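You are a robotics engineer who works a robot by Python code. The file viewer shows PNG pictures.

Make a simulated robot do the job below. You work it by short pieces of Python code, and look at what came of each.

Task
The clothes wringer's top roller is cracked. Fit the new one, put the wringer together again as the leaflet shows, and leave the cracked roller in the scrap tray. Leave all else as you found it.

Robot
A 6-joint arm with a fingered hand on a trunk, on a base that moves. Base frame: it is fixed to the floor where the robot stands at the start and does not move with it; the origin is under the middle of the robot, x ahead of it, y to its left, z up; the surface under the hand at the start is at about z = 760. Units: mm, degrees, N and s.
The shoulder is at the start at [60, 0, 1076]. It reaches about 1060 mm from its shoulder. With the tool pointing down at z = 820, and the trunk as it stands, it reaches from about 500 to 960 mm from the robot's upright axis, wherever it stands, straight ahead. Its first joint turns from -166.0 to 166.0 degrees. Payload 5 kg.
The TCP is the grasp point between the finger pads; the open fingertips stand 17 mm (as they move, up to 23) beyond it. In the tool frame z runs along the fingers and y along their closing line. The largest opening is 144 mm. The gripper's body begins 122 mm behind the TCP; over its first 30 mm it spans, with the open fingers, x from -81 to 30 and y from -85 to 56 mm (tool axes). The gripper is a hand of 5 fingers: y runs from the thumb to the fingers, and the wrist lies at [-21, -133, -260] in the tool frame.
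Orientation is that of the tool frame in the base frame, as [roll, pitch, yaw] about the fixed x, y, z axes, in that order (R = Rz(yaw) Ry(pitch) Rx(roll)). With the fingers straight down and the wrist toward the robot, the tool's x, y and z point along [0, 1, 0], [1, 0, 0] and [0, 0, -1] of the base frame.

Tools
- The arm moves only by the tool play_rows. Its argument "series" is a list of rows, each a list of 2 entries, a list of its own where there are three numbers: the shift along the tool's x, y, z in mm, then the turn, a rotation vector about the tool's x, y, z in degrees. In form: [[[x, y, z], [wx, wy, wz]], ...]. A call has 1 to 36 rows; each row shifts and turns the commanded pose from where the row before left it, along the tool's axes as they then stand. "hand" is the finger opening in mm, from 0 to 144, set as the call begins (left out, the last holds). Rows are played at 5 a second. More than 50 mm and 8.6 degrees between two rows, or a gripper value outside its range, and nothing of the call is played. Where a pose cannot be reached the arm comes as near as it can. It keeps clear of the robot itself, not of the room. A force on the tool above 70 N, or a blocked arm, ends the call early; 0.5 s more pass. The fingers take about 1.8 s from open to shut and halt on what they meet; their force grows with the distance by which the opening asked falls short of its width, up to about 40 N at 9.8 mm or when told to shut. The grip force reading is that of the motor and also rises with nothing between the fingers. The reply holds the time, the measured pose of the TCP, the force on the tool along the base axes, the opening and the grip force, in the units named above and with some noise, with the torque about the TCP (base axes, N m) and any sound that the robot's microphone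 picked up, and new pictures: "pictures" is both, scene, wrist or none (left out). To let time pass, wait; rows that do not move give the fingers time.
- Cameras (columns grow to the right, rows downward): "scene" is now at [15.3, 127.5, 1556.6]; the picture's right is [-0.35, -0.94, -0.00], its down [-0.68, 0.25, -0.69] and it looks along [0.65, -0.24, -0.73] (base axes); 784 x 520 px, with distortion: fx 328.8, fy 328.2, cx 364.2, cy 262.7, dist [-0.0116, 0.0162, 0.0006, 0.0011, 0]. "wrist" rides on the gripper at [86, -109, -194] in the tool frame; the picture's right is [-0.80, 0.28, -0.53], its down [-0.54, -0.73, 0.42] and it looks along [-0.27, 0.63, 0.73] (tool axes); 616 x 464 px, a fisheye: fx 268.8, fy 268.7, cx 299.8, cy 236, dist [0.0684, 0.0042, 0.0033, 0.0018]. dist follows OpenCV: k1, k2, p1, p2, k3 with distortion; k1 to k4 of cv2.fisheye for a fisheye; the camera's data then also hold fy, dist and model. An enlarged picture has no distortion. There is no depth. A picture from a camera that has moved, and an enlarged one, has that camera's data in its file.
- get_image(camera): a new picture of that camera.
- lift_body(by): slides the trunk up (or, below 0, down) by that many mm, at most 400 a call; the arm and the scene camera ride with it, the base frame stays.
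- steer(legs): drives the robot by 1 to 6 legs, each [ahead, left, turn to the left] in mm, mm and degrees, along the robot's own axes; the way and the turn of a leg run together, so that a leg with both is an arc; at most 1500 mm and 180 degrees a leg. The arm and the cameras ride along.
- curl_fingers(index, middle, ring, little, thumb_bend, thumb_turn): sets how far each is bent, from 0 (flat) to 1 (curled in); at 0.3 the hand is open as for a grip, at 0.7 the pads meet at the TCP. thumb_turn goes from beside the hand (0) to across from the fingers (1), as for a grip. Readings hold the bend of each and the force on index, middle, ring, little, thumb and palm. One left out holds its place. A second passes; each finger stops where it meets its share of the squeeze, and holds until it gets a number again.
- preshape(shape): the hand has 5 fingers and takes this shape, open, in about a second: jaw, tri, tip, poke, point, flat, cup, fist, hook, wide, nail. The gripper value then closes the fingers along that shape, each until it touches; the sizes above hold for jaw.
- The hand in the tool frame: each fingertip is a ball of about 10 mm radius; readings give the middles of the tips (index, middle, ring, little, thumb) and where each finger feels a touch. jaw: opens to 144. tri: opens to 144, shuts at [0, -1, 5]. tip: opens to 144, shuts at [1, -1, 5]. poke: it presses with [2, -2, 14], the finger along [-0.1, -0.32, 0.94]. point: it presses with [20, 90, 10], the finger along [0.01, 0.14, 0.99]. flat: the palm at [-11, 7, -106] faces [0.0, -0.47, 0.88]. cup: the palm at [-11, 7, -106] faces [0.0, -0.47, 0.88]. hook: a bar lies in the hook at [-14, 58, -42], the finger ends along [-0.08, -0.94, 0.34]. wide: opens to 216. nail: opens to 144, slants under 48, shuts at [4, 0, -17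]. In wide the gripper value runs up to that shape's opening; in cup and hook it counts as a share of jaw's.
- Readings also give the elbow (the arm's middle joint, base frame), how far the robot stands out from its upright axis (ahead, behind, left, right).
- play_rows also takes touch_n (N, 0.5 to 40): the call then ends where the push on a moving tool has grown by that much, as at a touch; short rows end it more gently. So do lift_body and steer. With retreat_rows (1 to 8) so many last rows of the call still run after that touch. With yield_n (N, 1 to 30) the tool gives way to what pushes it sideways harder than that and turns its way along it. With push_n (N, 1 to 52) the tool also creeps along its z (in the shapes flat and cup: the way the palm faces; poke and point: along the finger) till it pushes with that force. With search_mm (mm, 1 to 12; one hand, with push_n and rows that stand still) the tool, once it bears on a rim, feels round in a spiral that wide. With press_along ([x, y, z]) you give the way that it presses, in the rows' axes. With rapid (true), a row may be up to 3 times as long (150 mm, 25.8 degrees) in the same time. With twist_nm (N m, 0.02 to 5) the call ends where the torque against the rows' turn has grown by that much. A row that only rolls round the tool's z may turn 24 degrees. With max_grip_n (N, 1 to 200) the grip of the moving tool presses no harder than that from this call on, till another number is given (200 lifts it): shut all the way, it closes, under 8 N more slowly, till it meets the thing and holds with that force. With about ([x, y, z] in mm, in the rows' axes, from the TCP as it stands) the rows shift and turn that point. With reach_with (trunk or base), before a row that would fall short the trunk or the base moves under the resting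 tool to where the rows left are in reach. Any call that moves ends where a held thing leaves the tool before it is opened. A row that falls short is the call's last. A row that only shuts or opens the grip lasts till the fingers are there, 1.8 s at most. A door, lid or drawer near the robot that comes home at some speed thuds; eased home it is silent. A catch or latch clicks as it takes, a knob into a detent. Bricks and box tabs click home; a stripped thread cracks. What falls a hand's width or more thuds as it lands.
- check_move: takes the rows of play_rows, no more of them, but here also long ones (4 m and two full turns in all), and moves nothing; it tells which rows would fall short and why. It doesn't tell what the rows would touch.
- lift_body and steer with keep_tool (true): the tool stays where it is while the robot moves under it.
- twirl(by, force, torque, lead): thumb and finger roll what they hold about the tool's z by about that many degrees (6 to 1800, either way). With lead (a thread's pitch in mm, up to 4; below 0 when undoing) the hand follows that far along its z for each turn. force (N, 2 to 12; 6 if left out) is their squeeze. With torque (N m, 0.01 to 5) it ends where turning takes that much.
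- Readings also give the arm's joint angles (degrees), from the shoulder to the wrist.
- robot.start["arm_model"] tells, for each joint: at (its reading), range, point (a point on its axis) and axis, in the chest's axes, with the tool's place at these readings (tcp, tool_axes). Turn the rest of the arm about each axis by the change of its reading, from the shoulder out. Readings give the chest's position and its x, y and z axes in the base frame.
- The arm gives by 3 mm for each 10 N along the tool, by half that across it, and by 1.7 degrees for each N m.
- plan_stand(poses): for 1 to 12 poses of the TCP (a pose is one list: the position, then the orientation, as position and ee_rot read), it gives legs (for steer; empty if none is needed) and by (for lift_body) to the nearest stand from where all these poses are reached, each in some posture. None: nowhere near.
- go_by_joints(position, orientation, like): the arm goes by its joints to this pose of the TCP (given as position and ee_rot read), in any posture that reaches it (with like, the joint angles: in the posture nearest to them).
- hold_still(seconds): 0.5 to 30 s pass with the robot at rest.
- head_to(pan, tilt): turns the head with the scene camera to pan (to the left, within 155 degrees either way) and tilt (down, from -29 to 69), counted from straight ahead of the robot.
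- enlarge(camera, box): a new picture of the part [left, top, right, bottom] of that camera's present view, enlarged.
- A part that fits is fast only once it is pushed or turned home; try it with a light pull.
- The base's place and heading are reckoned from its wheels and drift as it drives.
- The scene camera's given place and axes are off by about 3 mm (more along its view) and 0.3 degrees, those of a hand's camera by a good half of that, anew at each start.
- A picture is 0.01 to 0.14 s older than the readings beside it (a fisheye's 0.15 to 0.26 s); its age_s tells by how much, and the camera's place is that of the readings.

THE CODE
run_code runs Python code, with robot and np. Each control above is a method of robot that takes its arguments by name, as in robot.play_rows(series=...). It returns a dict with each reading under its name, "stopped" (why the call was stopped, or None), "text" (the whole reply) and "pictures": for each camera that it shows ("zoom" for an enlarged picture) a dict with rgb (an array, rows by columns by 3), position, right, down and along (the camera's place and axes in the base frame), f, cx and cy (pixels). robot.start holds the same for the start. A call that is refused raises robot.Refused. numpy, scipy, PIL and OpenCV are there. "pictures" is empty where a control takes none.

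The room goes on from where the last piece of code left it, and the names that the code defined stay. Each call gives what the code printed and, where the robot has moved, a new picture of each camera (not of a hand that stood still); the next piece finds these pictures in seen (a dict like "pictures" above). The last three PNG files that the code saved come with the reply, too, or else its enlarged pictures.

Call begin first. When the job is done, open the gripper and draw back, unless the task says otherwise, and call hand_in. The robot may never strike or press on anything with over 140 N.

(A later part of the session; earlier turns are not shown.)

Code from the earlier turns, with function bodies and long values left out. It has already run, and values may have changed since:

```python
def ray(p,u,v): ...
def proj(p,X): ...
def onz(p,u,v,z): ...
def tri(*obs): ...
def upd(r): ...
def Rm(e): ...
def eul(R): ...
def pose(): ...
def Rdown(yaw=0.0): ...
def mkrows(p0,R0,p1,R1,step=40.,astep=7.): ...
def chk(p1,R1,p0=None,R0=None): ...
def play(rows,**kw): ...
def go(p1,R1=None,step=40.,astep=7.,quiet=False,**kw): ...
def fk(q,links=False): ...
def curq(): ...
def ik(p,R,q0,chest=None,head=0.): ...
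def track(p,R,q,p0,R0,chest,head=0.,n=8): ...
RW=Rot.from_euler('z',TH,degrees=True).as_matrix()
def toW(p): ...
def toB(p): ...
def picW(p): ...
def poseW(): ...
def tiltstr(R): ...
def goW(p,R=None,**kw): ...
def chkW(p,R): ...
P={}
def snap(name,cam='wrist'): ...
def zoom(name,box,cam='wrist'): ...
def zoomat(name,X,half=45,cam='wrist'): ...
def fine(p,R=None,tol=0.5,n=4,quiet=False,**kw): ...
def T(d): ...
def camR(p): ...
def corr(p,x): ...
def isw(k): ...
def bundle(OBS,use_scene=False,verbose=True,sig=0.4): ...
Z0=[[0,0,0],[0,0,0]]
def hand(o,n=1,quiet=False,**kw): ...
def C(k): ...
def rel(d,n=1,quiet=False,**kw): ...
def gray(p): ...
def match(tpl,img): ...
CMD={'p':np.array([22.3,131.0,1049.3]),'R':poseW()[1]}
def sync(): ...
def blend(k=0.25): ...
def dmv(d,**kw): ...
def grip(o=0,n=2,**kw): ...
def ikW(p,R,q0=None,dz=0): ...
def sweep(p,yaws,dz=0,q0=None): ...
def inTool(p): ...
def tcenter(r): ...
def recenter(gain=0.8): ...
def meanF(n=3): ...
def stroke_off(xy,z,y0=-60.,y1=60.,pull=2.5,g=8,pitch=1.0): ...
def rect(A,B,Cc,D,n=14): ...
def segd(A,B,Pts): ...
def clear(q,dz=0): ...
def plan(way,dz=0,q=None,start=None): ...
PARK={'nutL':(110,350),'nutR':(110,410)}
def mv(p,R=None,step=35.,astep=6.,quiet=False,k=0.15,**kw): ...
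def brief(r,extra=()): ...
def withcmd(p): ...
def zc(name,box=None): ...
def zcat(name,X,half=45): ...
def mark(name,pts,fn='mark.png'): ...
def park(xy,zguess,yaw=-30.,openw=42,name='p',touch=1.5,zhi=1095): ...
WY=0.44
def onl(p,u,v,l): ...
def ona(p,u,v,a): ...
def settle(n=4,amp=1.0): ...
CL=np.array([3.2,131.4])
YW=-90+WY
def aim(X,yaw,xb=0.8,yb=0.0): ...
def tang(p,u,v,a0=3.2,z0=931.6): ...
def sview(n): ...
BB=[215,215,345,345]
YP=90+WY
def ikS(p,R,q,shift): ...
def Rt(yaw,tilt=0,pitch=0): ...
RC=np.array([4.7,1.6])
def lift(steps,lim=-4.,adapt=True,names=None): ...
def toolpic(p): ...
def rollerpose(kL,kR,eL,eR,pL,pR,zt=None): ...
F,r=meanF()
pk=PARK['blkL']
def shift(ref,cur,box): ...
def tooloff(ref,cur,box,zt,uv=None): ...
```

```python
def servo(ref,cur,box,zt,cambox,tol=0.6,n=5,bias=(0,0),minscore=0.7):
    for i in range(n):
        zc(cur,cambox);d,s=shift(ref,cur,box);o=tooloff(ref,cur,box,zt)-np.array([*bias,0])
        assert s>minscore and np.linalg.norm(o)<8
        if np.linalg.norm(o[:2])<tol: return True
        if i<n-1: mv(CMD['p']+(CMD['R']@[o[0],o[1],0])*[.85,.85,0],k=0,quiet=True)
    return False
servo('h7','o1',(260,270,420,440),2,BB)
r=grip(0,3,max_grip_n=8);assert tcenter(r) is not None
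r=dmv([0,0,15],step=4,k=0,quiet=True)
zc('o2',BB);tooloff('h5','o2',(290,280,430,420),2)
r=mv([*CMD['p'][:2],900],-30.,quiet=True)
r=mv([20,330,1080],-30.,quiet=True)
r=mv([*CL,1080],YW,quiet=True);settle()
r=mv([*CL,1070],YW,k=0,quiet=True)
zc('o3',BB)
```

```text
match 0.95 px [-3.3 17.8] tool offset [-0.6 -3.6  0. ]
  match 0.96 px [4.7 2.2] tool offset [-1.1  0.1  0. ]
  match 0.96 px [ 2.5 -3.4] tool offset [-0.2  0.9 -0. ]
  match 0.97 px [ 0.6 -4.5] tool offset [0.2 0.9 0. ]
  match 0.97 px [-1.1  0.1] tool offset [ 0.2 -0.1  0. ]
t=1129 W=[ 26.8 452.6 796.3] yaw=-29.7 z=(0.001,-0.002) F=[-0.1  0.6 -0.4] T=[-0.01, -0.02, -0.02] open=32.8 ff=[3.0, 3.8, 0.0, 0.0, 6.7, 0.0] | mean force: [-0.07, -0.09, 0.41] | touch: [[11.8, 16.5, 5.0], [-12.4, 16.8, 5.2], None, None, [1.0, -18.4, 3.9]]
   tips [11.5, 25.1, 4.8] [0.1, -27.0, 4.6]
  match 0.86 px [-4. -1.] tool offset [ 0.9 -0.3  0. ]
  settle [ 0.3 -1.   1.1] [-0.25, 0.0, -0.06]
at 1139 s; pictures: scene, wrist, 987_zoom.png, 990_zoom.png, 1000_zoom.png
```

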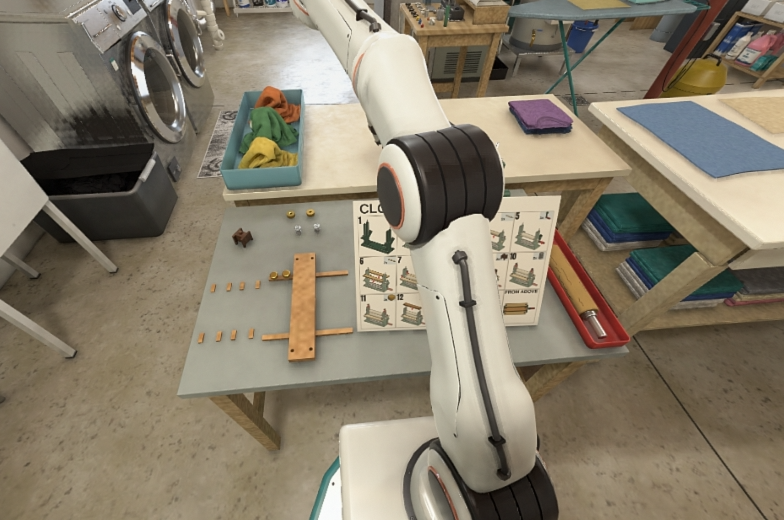

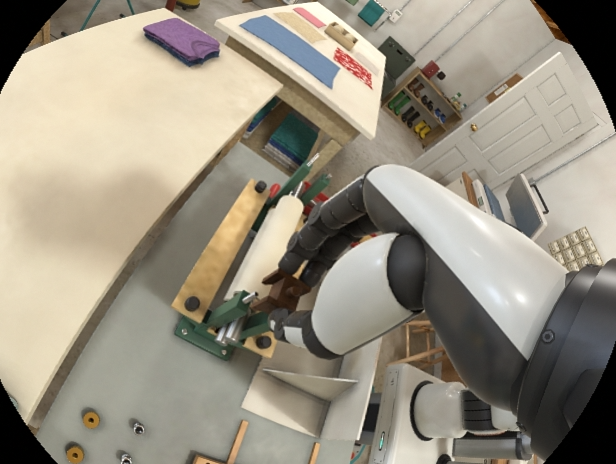

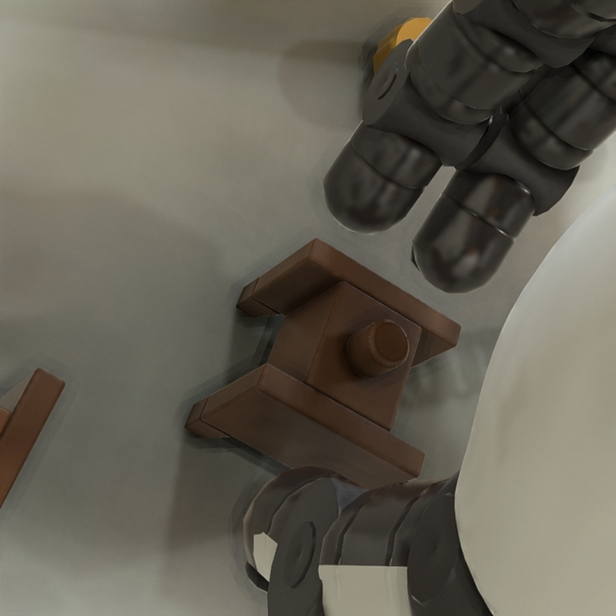

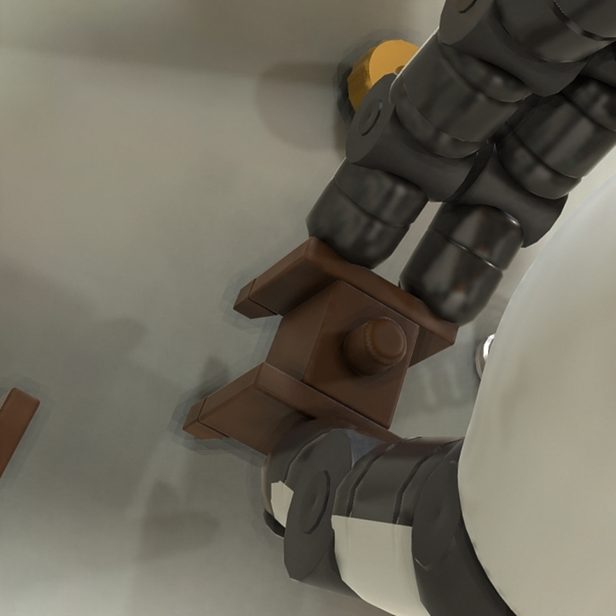

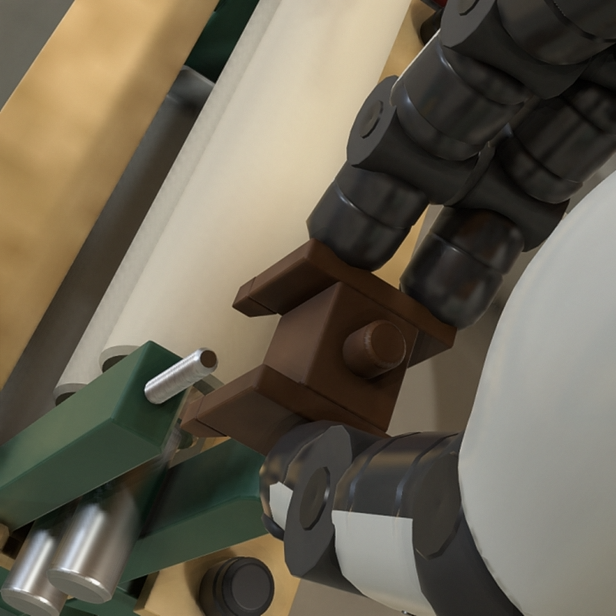

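```python
r=mv([CL[0]-1,CL[1]-0.6,1041],YW,step=4,touch_n=2,k=0)
zc('o4',BB)
b=tooloff('h5','o4',(205,385,265,440),33);b2=tooloff('h5','o4',(300,290,430,400),2)
o=tooloff('h5','o4',(150,325,235,400),39)
```

```text
t=1141 W=[   1.8  129.7 1040. ] yaw=-89.5 z=(-0.002,0.003) F=[-0.  -0.3 -0.2] T=[-0.02, -0.01, 0.01] open=29.0 ff=[2.8, 3.9, 0.0, 0.0, 6.7, 0.0] | touch: [[11.6, 15.6, 5.2], [-13.7, 16.4, 6.2], None, None, [0.6, -18.0, 5.2]]
  match 0.88 px [-5.3  3.4] tool offset [ 0.8 -1.2  0. ]
  match 0.95 px [-3.1 -1.6] tool offset [ 0.7 -0.   0. ]
  match 0.98 px [-9.1  2. ] tool offset [ 1.6 -1.4  0. ]
at 1141 s; pictures: scene, wrist, 1003_zoom.png
```

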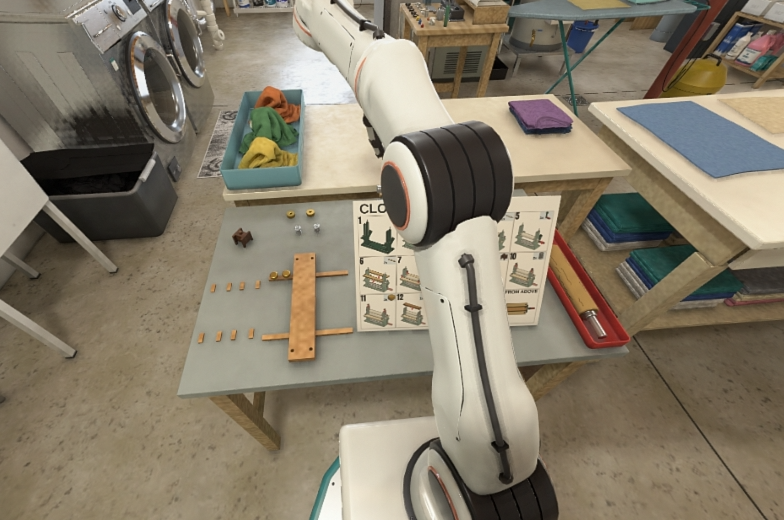

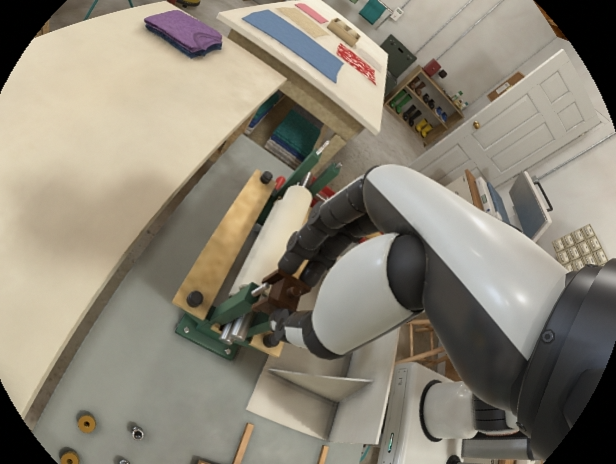

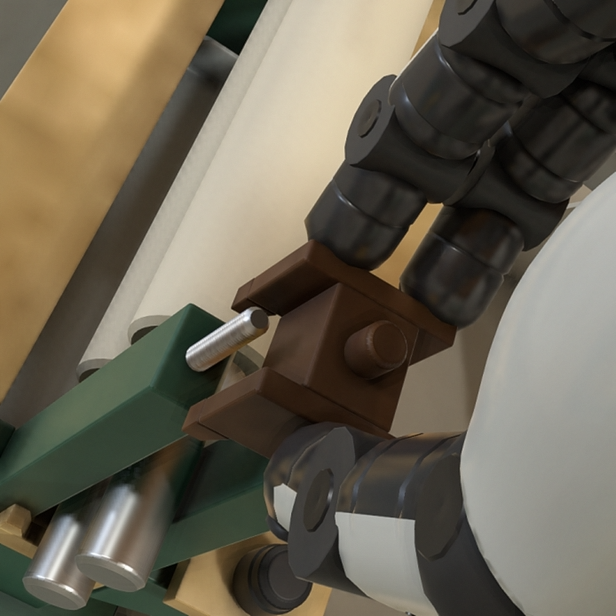

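```python
def lower(zs,yaw,touch=2.5,step=2.):
    for z in zs:
        r=mv([*CMD['p'][:2],z],yaw,step=step,touch_n=touch,k=0,quiet=True);st=r['stopped'];F,r=meanF(3)
        print(CMD['p'],poseW()[0],F,r['wrist_torque'],r['opening'],r['finger forces'],'STOP' if st else '')
        if st: return False
        if np.linalg.norm(F[:2])>1.2: dmv([*np.clip(F[:2]*0.3,-0.8,0.8),0],k=0,quiet=True)
    return True
dmv([0.6,0.1,0],k=0,quiet=True)
ok=lower((1033,1025,1015,1000,985,974),YW)
zc('o5',BB)
```

```text
[   2.8  130.9 1038.2] [   2.7  130.8 1038.5] [ 0.3 -0.  -0.1] [-0.01, -0.01, -0.03] 32.0 [3.4, 3.5, 0.1, 0.0, 7.0, 0.1] STOP
at 1143 s; pictures: scene, wrist, 1008_zoom.png
```

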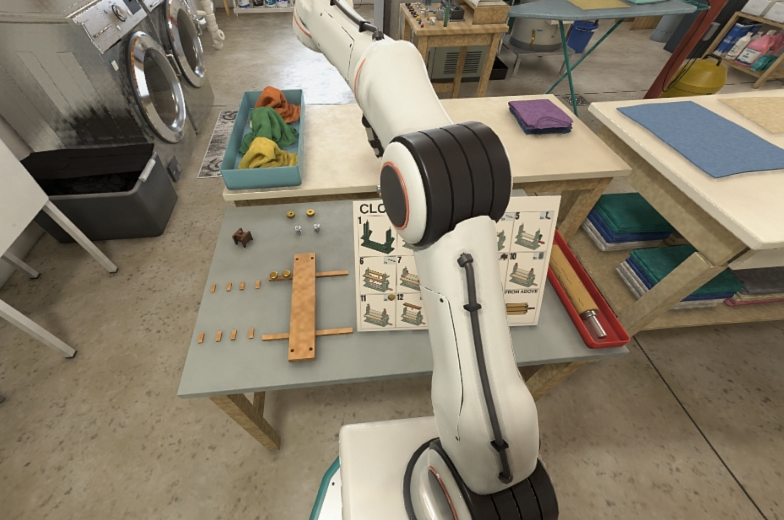

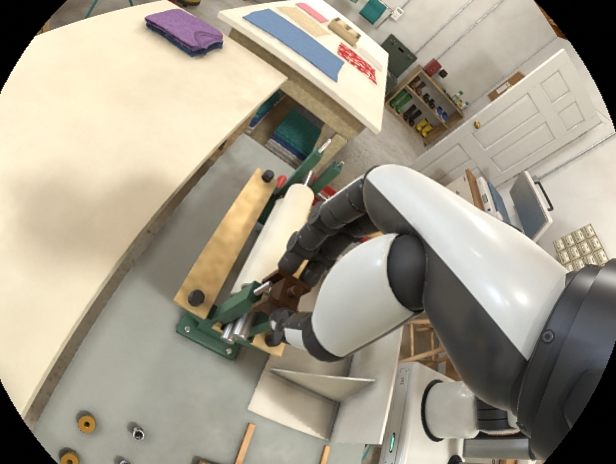

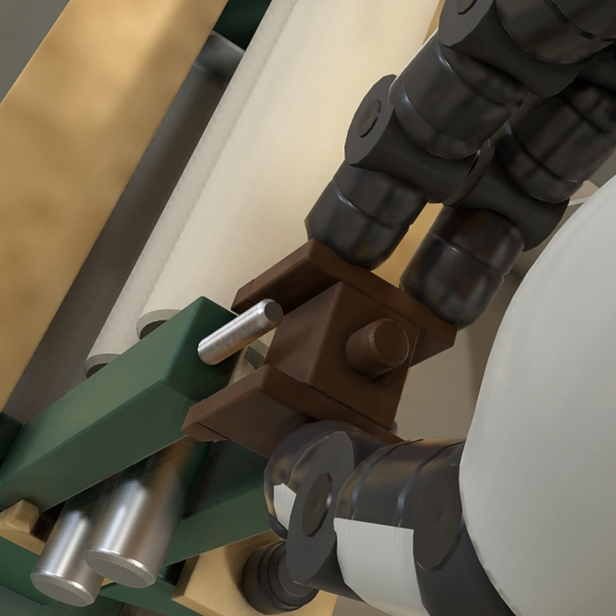

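```python
t=toolpic(zc('o6',[235,265,295,325]))
t5=toolpic(P['o5']);th=toolpic(P['h5'])
print('now post',onz(t5,203,296,36.5),onz(t5,163,375,36.5),'feet',onz(t5,239,289,36.5),onz(t5,232,305,36.5),onz(t5,190,407,36.5),onz(t5,183,430,36.5))
print('ref post',onz(th,200,300,39),onz(th,159,380,39),'feet',onz(th,246,288,36.5),onz(th,240,304,36.5),onz(th,195,405,36.5),onz(th,188,428,36.5))
```

```text
now post [27.4  9.5 36.5] [ 28.  -10.4  36.5] feet [20.6 15.4 36.5] [20.6 11.2 36.5] [ 19.9 -13.6  36.5] [ 19.3 -18.5  36.5]
ref post [27.   9.6 39. ] [ 27.6 -10.7  39. ] feet [19.3 16.5 36.5] [19.  12.4 36.5] [ 19.1 -12.7  36.5] [ 18.5 -17.6  36.5]
at 1143 s; pictures: 1010_zoom.png
```

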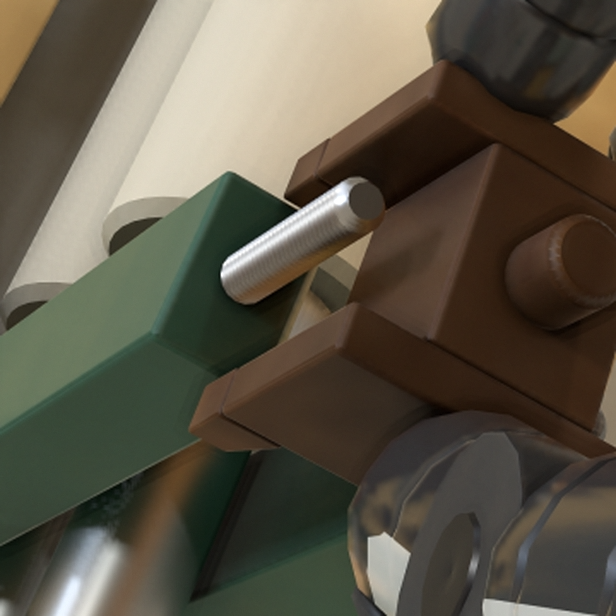

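```python
dmv([-0.5,-0.7,0.5],k=0,quiet=True)
for i in range(7):
    dmv([0,0,-1],k=0,quiet=True);F,r=meanF(4);print(CMD['p'],poseW()[0],F,RW.T@np.array(r['wrist_torque'])*100,r['opening'],r['finger forces'])
    if F[2]>2: break
zc('o7',[235,265,295,325]);zc('o8',BB)
```

```text
[   2.3  130.2 1037.7] [   3.4  129.9 1037.6] [-0.1  0.1 -0.3] [-0.2  1.  -2. ] 29.4 [3.3, 3.3, 0.1, 0.0, 6.7, 0.1]
[   2.3  130.2 1036.7] [   2.5  129.4 1037.6] [ 0.   0.  -0.2] [-2.2  0.5  2. ] 29.3 [3.4, 3.3, 0.0, 0.1, 6.7, 0.0]
[   2.3  130.2 1035.7] [   1.7  130.4 1036.1] [ 0.1 -0.2 -0. ] [ 2.7  1.6 -1. ] 29.3 [3.4, 3.3, 0.1, 0.0, 6.8, 0.1]
[   2.3  130.2 1034.7] [   1.2  130.7 1035.4] [-0.2  0.2 -0.2] [-3.5 -2.8  1. ] 29.3 [3.5, 3.2, 0.1, 0.0, 6.9, 0.0]
[   2.3  130.2 1033.7] [   2.3  130.1 1034.7] [-0.1 -0.2 -0.1] [1.5 2.4 0. ] 32.0 [3.8, 3.1, 0.1, 0.0, 6.6, 0.0]
[   2.3  130.2 1032.7] [   2.2  128.9 1033.1] [-0.1 -0.  -0.2] [ 0.2 -1.   0. ] 32.0 [3.6, 3.1, 0.0, 0.0, 6.6, 0.1]
[   2.3  130.2 1031.7] [   2.8  129.5 1029.8] [-0.1  0.  -0.3] [-2.1 -4.6 -3. ] 31.0 [3.5, 2.9, 0.1, 0.0, 6.2, 0.0]
at 1153 s; pictures: scene, wrist, 1026_zoom.png, 1027_zoom.png
```

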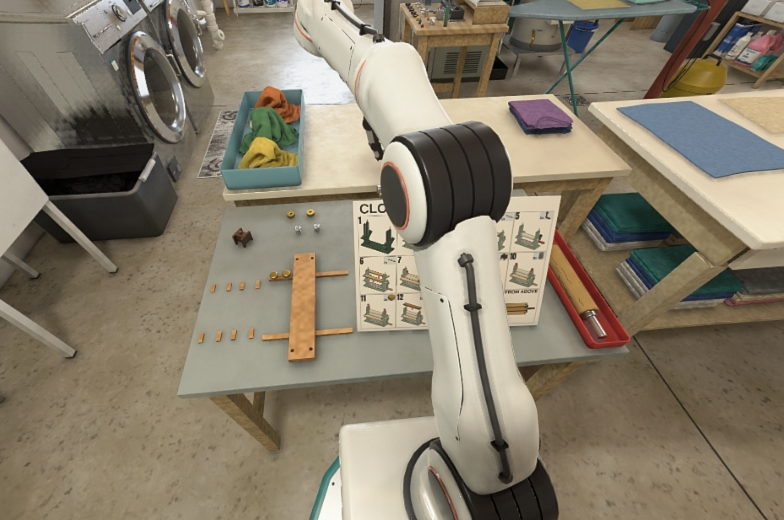

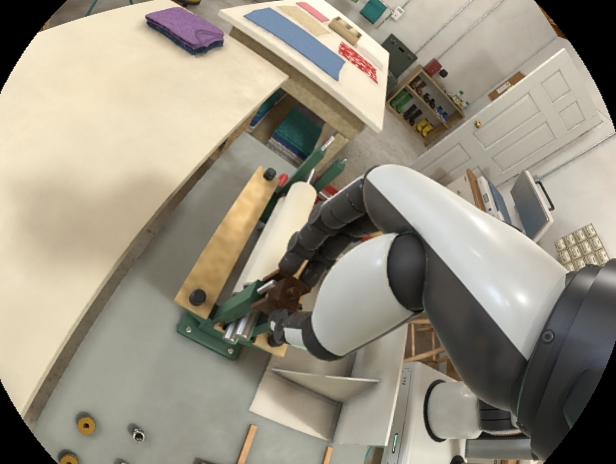

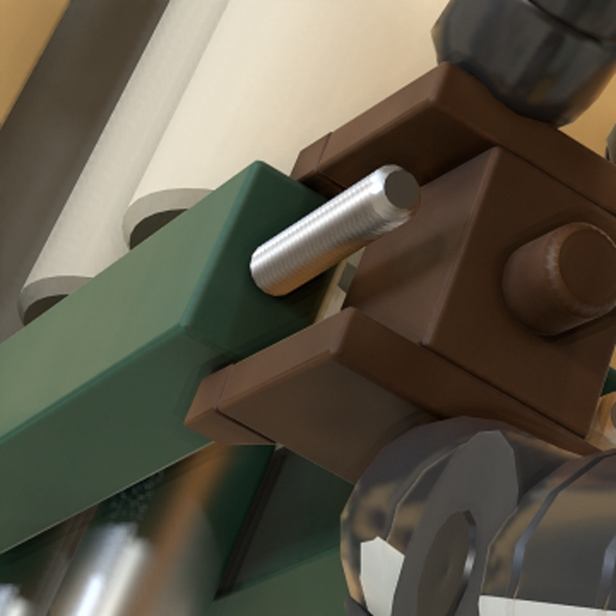

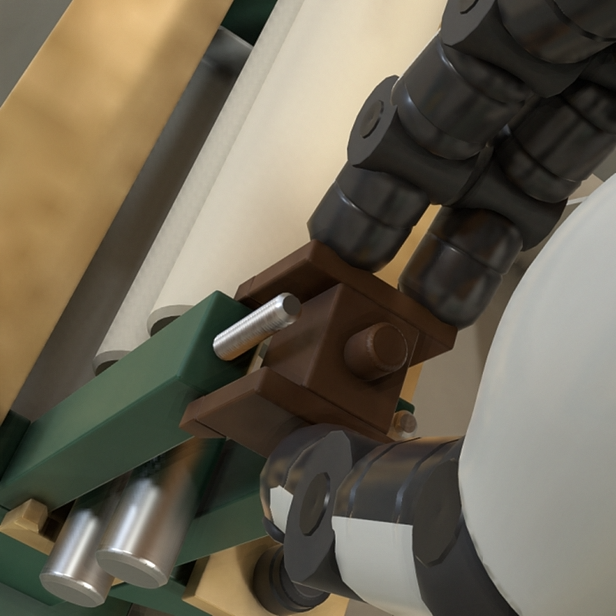

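```python
def probe(n,dz=1.,lim=2.):
    for i in range(n):
        dmv([0,0,-dz],k=0,quiet=True);F,r=meanF(3);print(CMD['p'],poseW()[0],F,r['opening'],r['finger forces'])
        if F[2]>lim: return False
        if np.linalg.norm(F[:2])>1.0: dmv([*np.clip(F[:2]*0.3,-0.7,0.7),0],k=0,quiet=True)
    return True
ok=probe(6,1.5)
if ok: ok=lower((1012,1000,985,975),YW,touch=3)
zc('o9',BB)
```

```text
[   2.3  130.2 1030.2] [   3.1  130.2 1030.2] [ 0.1  0.2 -0.1] 31.0 [3.4, 2.7, 0.1, 0.0, 6.3, 0.0]
[   2.3  130.2 1028.7] [   2.4  129.9 1027.6] [ 0.  -0.  -0.1] 31.0 [3.5, 2.7, 0.0, 0.0, 6.3, 0.0]
[   2.3  130.2 1027.2] [   2.4  129.6 1027.6] [-0.  -0.  -0.2] 31.4 [3.7, 3.1, 0.0, 0.0, 6.8, 0.2]
[   2.3  130.2 1025.7] [   2.2  130.1 1025.6] [-0.4 -0.  -0.1] 31.5 [3.5, 3.2, 0.0, 0.1, 6.9, 0.0]
[   2.3  130.2 1024.2] [   2.1  130.5 1023.6] [ 0.1  0.3 -0.3] 31.5 [3.4, 3.3, 0.1, 0.1, 6.8, 0.1]
[   2.3  130.2 1022.7] [   3.2  130.8 1021.1] [-1.2  0.3 -0.1] 31.6 [3.3, 3.5, 0.1, 0.0, 7.1, 0.0]
[   1.9  130.3 1012. ] [   0.8  130.5 1011.4] [ 0.2 -0.1  0.1] [-0.01, 0.0, 0.0] 30.6 [3.9, 2.8, 0.0, 0.0, 6.8, 0.0] 
[   1.9  130.3 1000. ] [  1.9 129.1 998.9] [0.7 0.4 0.1] [0.0, 0.0, 0.0] 30.8 [3.3, 3.6, 0.0, 0.0, 7.1, 0.0] 
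[  1.9 130.3 985. ] [  3.6 130.  984.7] [-0.1 -0.1  0. ] [0.0, 0.02, -0.03] 30.8 [3.0, 4.3, 0.1, 0.0, 7.3, 0.0] 
[  1.9 130.3 975. ] [  2.4 129.2 974.6] [-0.2  0.5 -0.2] [0.01, 0.04, -0.04] 31.0 [3.2, 3.8, 0.0, 0.0, 7.2, 0.1]
at 1171 s; pictures: scene, wrist, 1050_zoom.png
```

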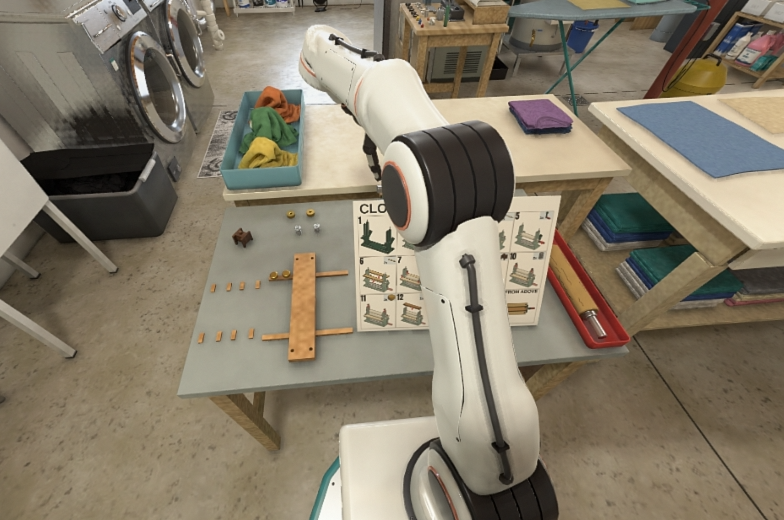

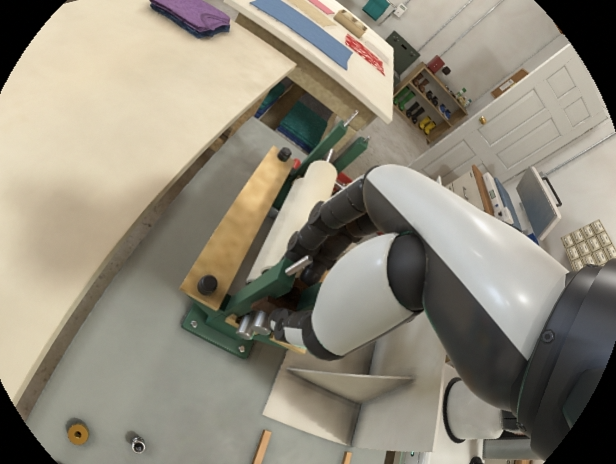

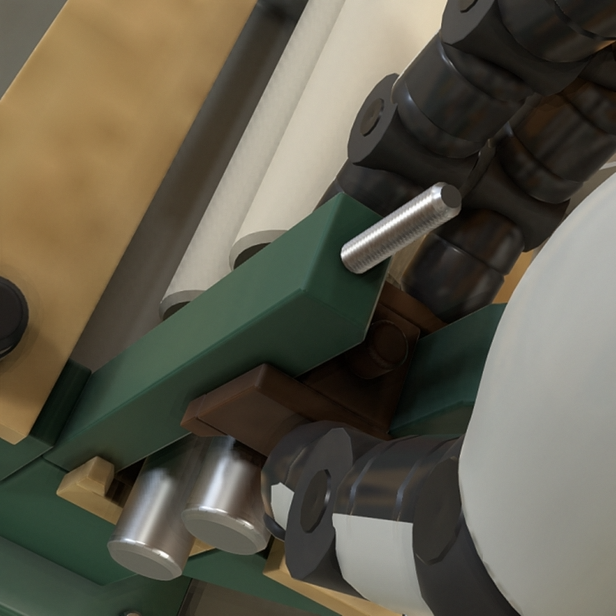

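```python
ok=probe(8,1.,lim=2.5)
hand(36,2,quiet=True);hand(43,2)
zc('o10',BB)
r=mv([*CL,1000],YW,step=5,k=0)
zc('o11')
```

```text
[  1.9 130.3 974. ] [  2.4 129.2 974.6] [-0.1 -0.  -0.1] 31.0 [3.1, 3.7, 0.0, 0.0, 7.1, 0.0]
[  1.9 130.3 973. ] [  2.  129.9 973.3] [0.5 0.2 0.1] 31.0 [3.3, 3.6, 0.0, 0.0, 7.2, 0.1]
[  1.9 130.3 972. ] [  1.6 130.2 972.1] [-0.1 -0.  -0.3] 31.0 [3.2, 3.4, 0.0, 0.1, 7.4, 0.0]
[  1.9 130.3 971. ] [  2.8 130.8 970.9] [-0.2  0.2 -0.1] 31.0 [3.3, 3.7, 0.0, 0.0, 6.9, 0.0]
[  1.9 130.3 970. ] [  1.6 130.6 969.2] [-0.1 -0.1 -0.3] 31.0 [3.3, 3.7, 0.1, 0.1, 7.0, 0.0]
[  1.9 130.3 969. ] [  1.1 130.4 967.8] [ 1.7 -0.2  2.4] 30.1 [2.7, 4.3, 0.0, 0.0, 7.0, 0.0]
[  2.4 130.2 968. ] [  2.8 130.2 968.5] [-0.5 -0.3  4. ] 30.7 [2.6, 4.7, 0.1, 0.0, 7.2, 0.1]
t=1182 W=[  1.4 130.2 969.1] yaw=-89.4 z=(-0.000,0.003) F=[0.3 1.9 2.7] T=[-0.09, -0.04, 0.08] open=43.9 ff=[3.3, 0.0, 0.0, 0.0, 0.1, 0.0] | mean force: [1.12, 2.88, 1.72] | touch: [[6.3, 38.0, 16.5], None, None, None, None] | fingertips: [[12.2, 35.4, 7.1], [-12.4, 30.8, 6.3], [-35.0, -8.6, -78.7], [-50.7, -11.2, -89.6], [-0.3, -33.3, 3.7]]
t=1184 W=[  1.9 132.9 999.3] yaw=-89.5 z=(-0.002,0.003) F=[-0.3  0.8  1.5] T=[0.05, 0.0, 0.01] open=41.8 ff=[0.1, 0.0, 0.1, 0.1, 0.0, 0.0]
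at 1184 s; pictures: scene, wrist, 1069_zoom.png, 1071_zoom.png
```

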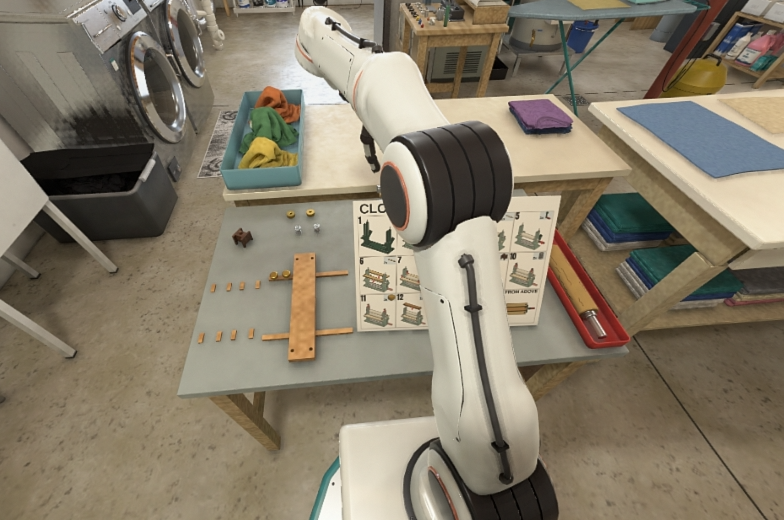

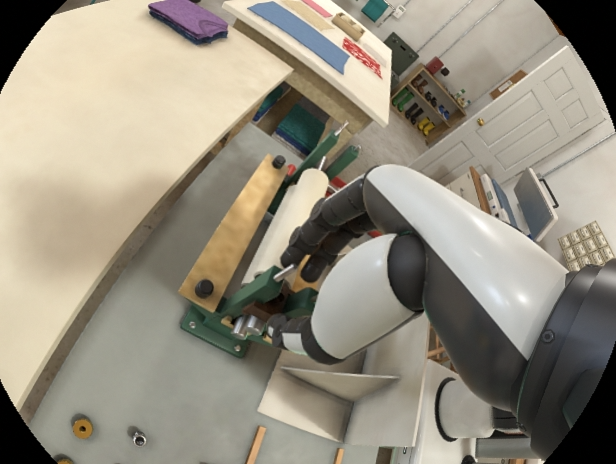

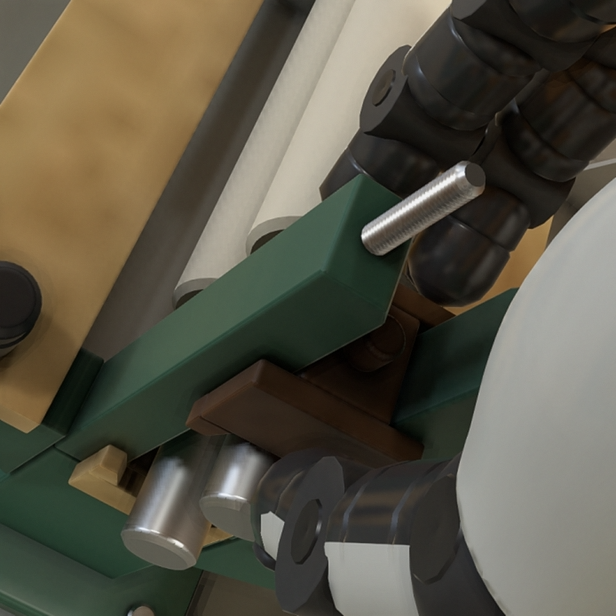

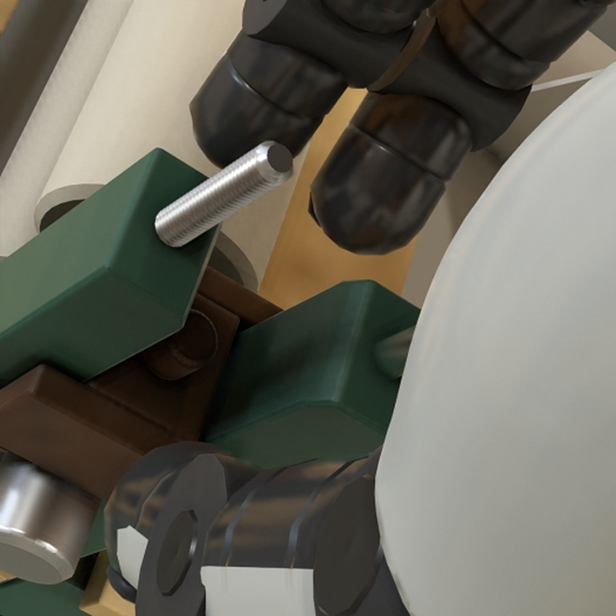

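```python
r=mv([*CL,1085],YW,quiet=True)
r=mv([0,200,1100],10.,quiet=True)
hand(50,2,quiet=True)
r=upd(robot.lift_body(by=200,keep_tool=True));brief(r,['trunk travel left (down, up)']);sync()
pk=PARK['blkR'];print(pk)
for p,y in [([0,250,1085],60.),([15,530,1040],60.),([*pk[:2],850],60.)]: r=mv(p,y,quiet=True)
settle()
r=mv([*pk[:2],pk[2]-0.5],60.,step=6,touch_n=2.5,k=0)
assert not r['stopped']
servo('i7','p1',(265,270,425,440),2,BB)
r=grip(0,3,max_grip_n=8);assert tcenter(r) is not None
r=dmv([0,0,15],step=4,k=0,quiet=True)
zc('p2',BB);tooloff('i5','p2',(300,285,430,410),2)
for p,y in [([15,530,1040],60.),([0,200,1080],70.),([5,60,1080],75.),([6.5,-130,1075],YP)]: r=mv(p,y,quiet=True)
settle()
r=mv([6.7,-130.2,1042],YP,step=4,touch_n=2,k=0)
zc('p3',BB)
b=tooloff('i5','p3',(205,380,265,440),33);b2=tooloff('i5','p3',(300,290,430,400),2)
o=tooloff('i5','p3',(160,310,245,385),39)
```

```text
t=1193 W=[  -0.5  198.7 1097.9] yaw=10.0 z=(0.001,0.005) F=[-0.4 -0.8 -0.2] T=[0.01, -0.03, 0.02] open=47.5 ff=[0.1, 0.0, 0.1, 0.1, 0.0, 0.1] | trunk travel left (down, up): [-584.0, 6.0]
[ 15.  540.1 797. ]
  settle [-0.   1.5  1. ] [0.2, -0.15, -0.1]
t=1204 W=[ 14.1 539.3 795.7] yaw=60.1 z=(0.001,0.002) F=[ 0.7 -0.8 -0.7] T=[0.0, -0.01, -0.01] open=47.8 ff=[0.1, 0.1, 0.0, 0.0, 0.0, 0.0]
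  match 0.99 px [ 6.7 -1. ] tool offset [-1.3  0.9  0. ]
  match 0.98 px [ 5.9 -3.6] tool offset [-0.9  1.3  0. ]
  match 0.99 px [-4.8  4.4] tool offset [ 0.6 -1.3  0. ]
  match 0.99 px [-3.7  4.1] tool offset [ 0.4 -1.2  0. ]
  match 0.99 px [-2.5 -1.3] tool offset [ 0.6 -0.   0. ]
t=1208 W=[ 14.8 539.5 795.9] yaw=60.1 z=(-0.001,0.002) F=[-0.6  0.4 -0.4] T=[0.04, -0.04, -0.02] open=30.9 ff=[5.1, 2.9, 0.1, 0.1, 8.0, 0.0] | mean force: [-0.05, -0.18, 0.12] | touch: [[12.9, 16.0, 6.3], [-13.2, 16.7, 4.9], None, None, [-0.3, -17.9, 3.3]]
   tips [13.1, 23.6, 6.6] [-0.3, -27.4, 4.2]
  match 0.71 px [1.9 2.7] tool offset [-0.6 -0.3 -0. ]
  settle [-0.4 -0.4 -2.6] [-0.35, -0.03, 0.16]
t=1224 W=[   6.9 -131.7 1042.8] yaw=90.2 z=(-0.003,-0.002) F=[0.5 0.3 0.5] T=[-0.03, -0.03, 0.04] open=30.1 ff=[4.7, 2.8, 0.2, 0.0, 7.4, 0.0] | touch: [[11.7, 15.9, 6.4], [-13.2, 18.1, 5.3], None, None, [-0.5, -17.7, 4.2]]
  match 0.54 px [-53.8  69.3] tool offset [  4.7 -17.8  -0. ]
  match 0.86 px [2.9 5. ] tool offset [-0.9 -0.6  0. ]
  match 0.79 px [ 4.7 -2.3] tool offset [-0.7  1.   0. ]
at 1224 s; pictures: scene, wrist, 1094_zoom.png, 1097_zoom.png, 1108_zoom.png
```

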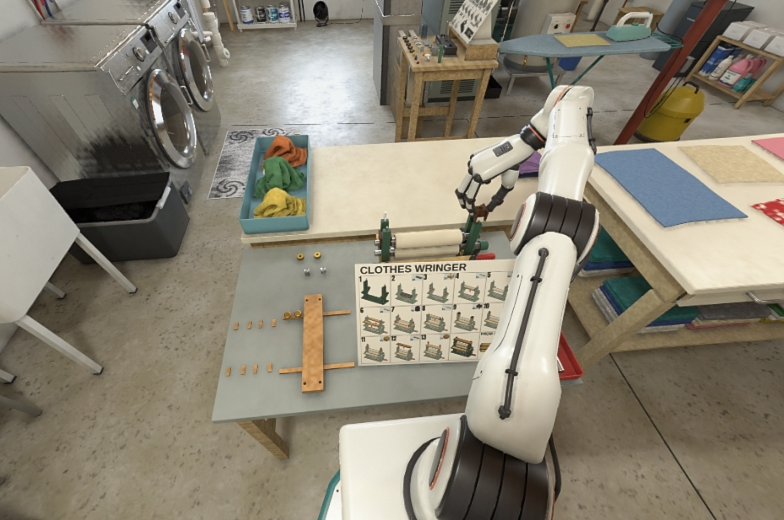

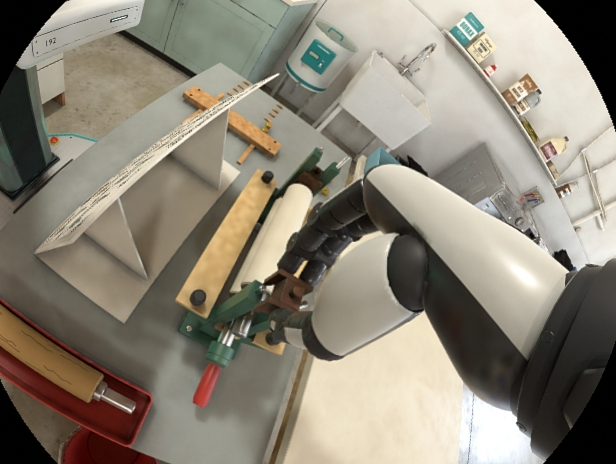

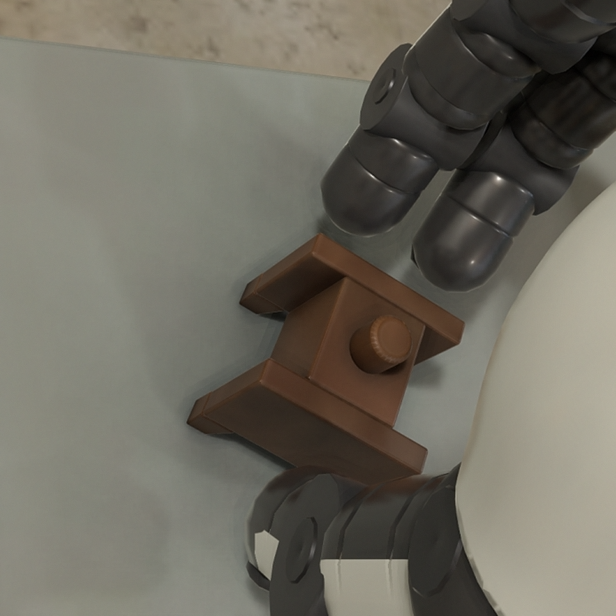

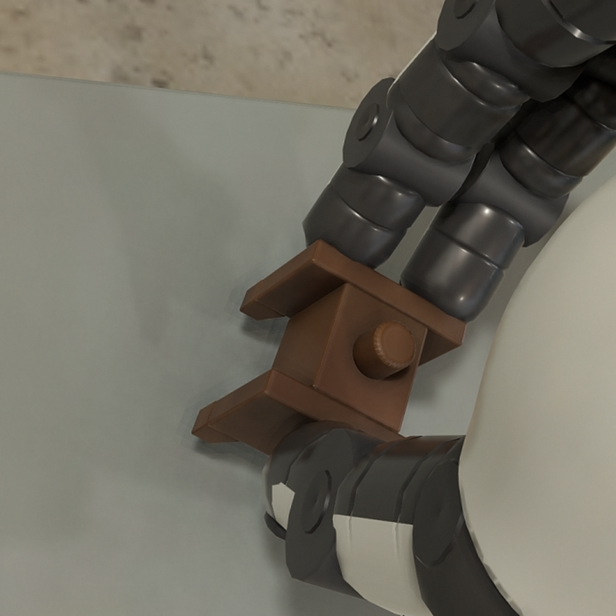

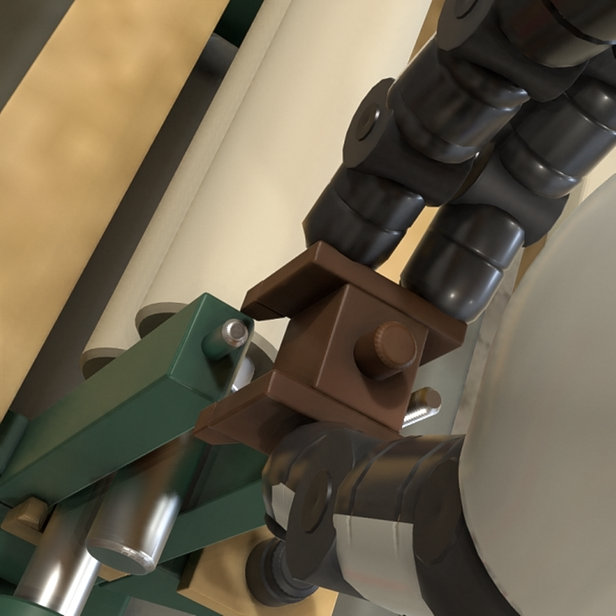

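```python
def blk(k,e0,e1,feet,post,zt,pin,stud):
    t=toolpic(P[k]);A,B=onz(t,*e0,1.5),onz(t,*e1,1.5)
    print(k,'edge',A,B,'yaw %.1f'%np.degrees(np.arctan2(A[1]-B[1],A[0]-B[0])),'xc %.1f'%((A[0]+B[0])/2))
    f=[onz(t,*u,36) for u in feet];print('  feet',*f,'centre',np.mean(f,0))
    ps=[onz(t,*u,zt) for u in post];print('  post',*ps,'centre y %.1f'%np.mean(ps,0)[1])
    a,b=onz(t,*pin,zt-11),onz(t,*stud,zt-28.5);print('  pin',a,'stud',b,'mid',(a+b)/2,'yaw %.1f'%np.degrees(np.arctan2(a[1]-b[1],a[0]-b[0])))
blk('i5',(323,233),(464,322),[(248,285),(242,302),(198,399),(191,422)],[(201,295),(163,377)],38.5,(231,334),(427,404))
blk('p3',(320,240),(468,324),[(247,293),(241,311),(201,412),(194,436)],[(206,292),(167,374)],39,(235,332),(431,400))
```

```text
i5 edge [19.3 16.9  1.5] [-16.9  16.8   1.5] yaw 0.1 xc 1.2
  feet [19.3 17.1 36. ] [19.  12.8 36. ] [ 19.2 -11.4  36. ] [ 18.5 -16.4  36. ] centre [19.   0.5 36. ]
  post [27.4 10.5 38.5] [ 27.3 -10.   38.5] centre y 0.3
  pin [20.8  0.7 27.5] stud [-18.6   0.7  10. ] mid [ 1.1  0.7 18.8] yaw 0.0
p3 edge [19.3 15.1  1.5] [-18.   17.    1.5] yaw -2.8 xc 0.7
  feet [18.7 15.3 36. ] [18.3 10.8 36. ] [ 17.4 -13.6  36. ] [ 16.8 -18.7  36. ] centre [17.8 -1.5 36. ]
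  post [26.5 12.  39. ] [26.6 -8.8 39. ] centre y 1.6
  pin [20.   1.8 28. ] stud [-19.5   2.2  10.5] mid [ 0.3  2.  19.2] yaw -0.6
at 1224 s; pictures: none, as the robot has not moved
```

```python
YB=YP-2.2
r=mv(CMD['p']+[-0.3,2.4,0],YB,k=0)
zc('p4',BB);o=tooloff('p3','p4',(160,310,245,385),39)
```

```text
t=1224 W=[   4.5 -128.5 1042.1] yaw=88.2 z=(0.002,-0.002) F=[-0.4 -0.3  0.4] T=[0.01, -0.03, -0.02] open=30.1 ff=[4.6, 2.8, 0.0, 0.0, 7.4, 0.1] | touch: [[11.7, 16.7, 5.8], [-13.8, 16.4, 4.8], None, None, [0.3, -18.2, 4.5]]
  match 0.83 px [-6.2 18.5] tool offset [-0.4 -4.3  0. ]
at 1224 s; pictures: scene, wrist, 1111_zoom.png
```

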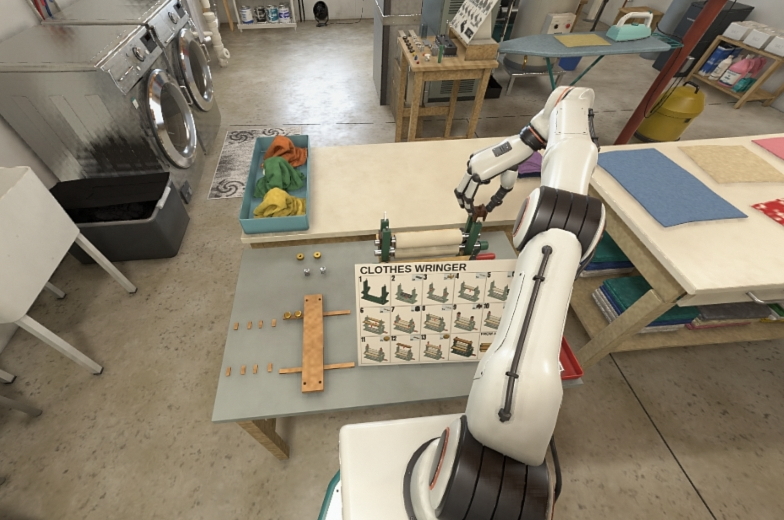

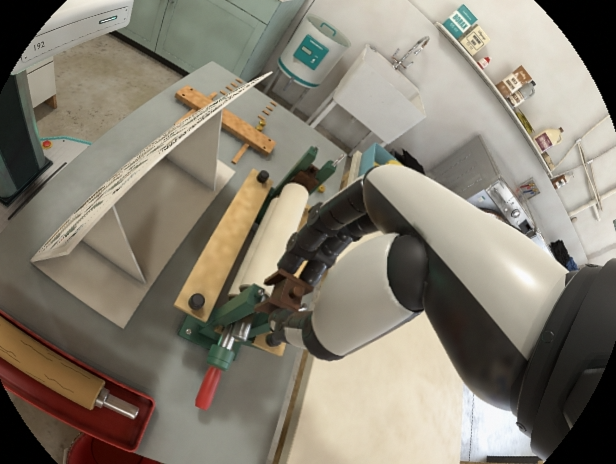

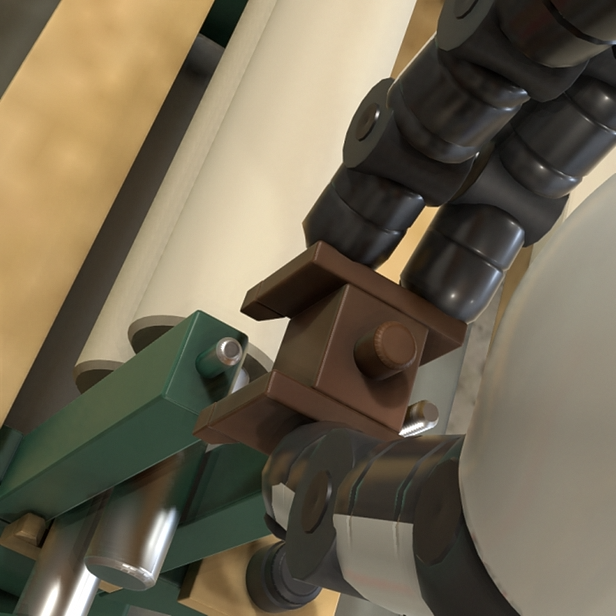

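```python
blk('p4',(320,240),(468,324),[(247,293),(241,311),(201,412),(194,436)],[(199,310),(161,393)],39,(230,350),(428,412))
dmv([0,-0.8,0],k=0,quiet=True)
ok=probe(13,1.5)
zc('p5',BB)
```

```text
p4 edge [19.3 15.1  1.5] [-18.   17.    1.5] yaw -2.8 xc 0.7
  feet [18.7 15.3 36. ] [18.3 10.8 36. ] [ 17.4 -13.6  36. ] [ 16.8 -18.7  36. ] centre [17.8 -1.5 36. ]
  post [26.2  7.4 39. ] [ 26.1 -13.   39. ] centre y -2.8
  pin [19.4 -2.3 28. ] stud [-19.6  -0.5  10.5] mid [-0.1 -1.4 19.2] yaw -2.6
[   6.4 -128.6 1040.5] [   5.6 -129.8 1041. ] [ 0.   0.  -0.6] 30.1 [4.5, 3.0, 0.0, 0.0, 7.4, 0.1]
[   6.4 -128.6 1039. ] [   5.2 -131.  1039.6] [-0.1 -0.2 -0.5] 30.1 [4.7, 2.8, 0.0, 0.1, 7.5, 0.1]
[   6.4 -128.6 1037.5] [   5.7 -128.5 1038.2] [-0.   0.1 -0.1] 30.1 [4.6, 2.9, 0.0, 0.0, 7.4, 0.0]
[   6.4 -128.6 1036. ] [   6.7 -129.  1036.7] [ 0.  -0.2  0.1] 30.1 [4.6, 2.9, 0.0, 0.0, 7.3, 0.0]
[   6.4 -128.6 1034.5] [   6.9 -129.5 1036.3] [-0.1  0.3  1.9] 30.1 [4.8, 2.8, 0.0, 0.0, 7.5, 0.0]
[   6.4 -128.6 1033. ] [   4.1 -130.7 1035.2] [ 0.4 -0.5  4.4] 30.5 [5.1, 3.1, 0.0, 0.0, 8.3, 0.1]
at 1233 s; pictures: scene, wrist, 1126_zoom.png
```

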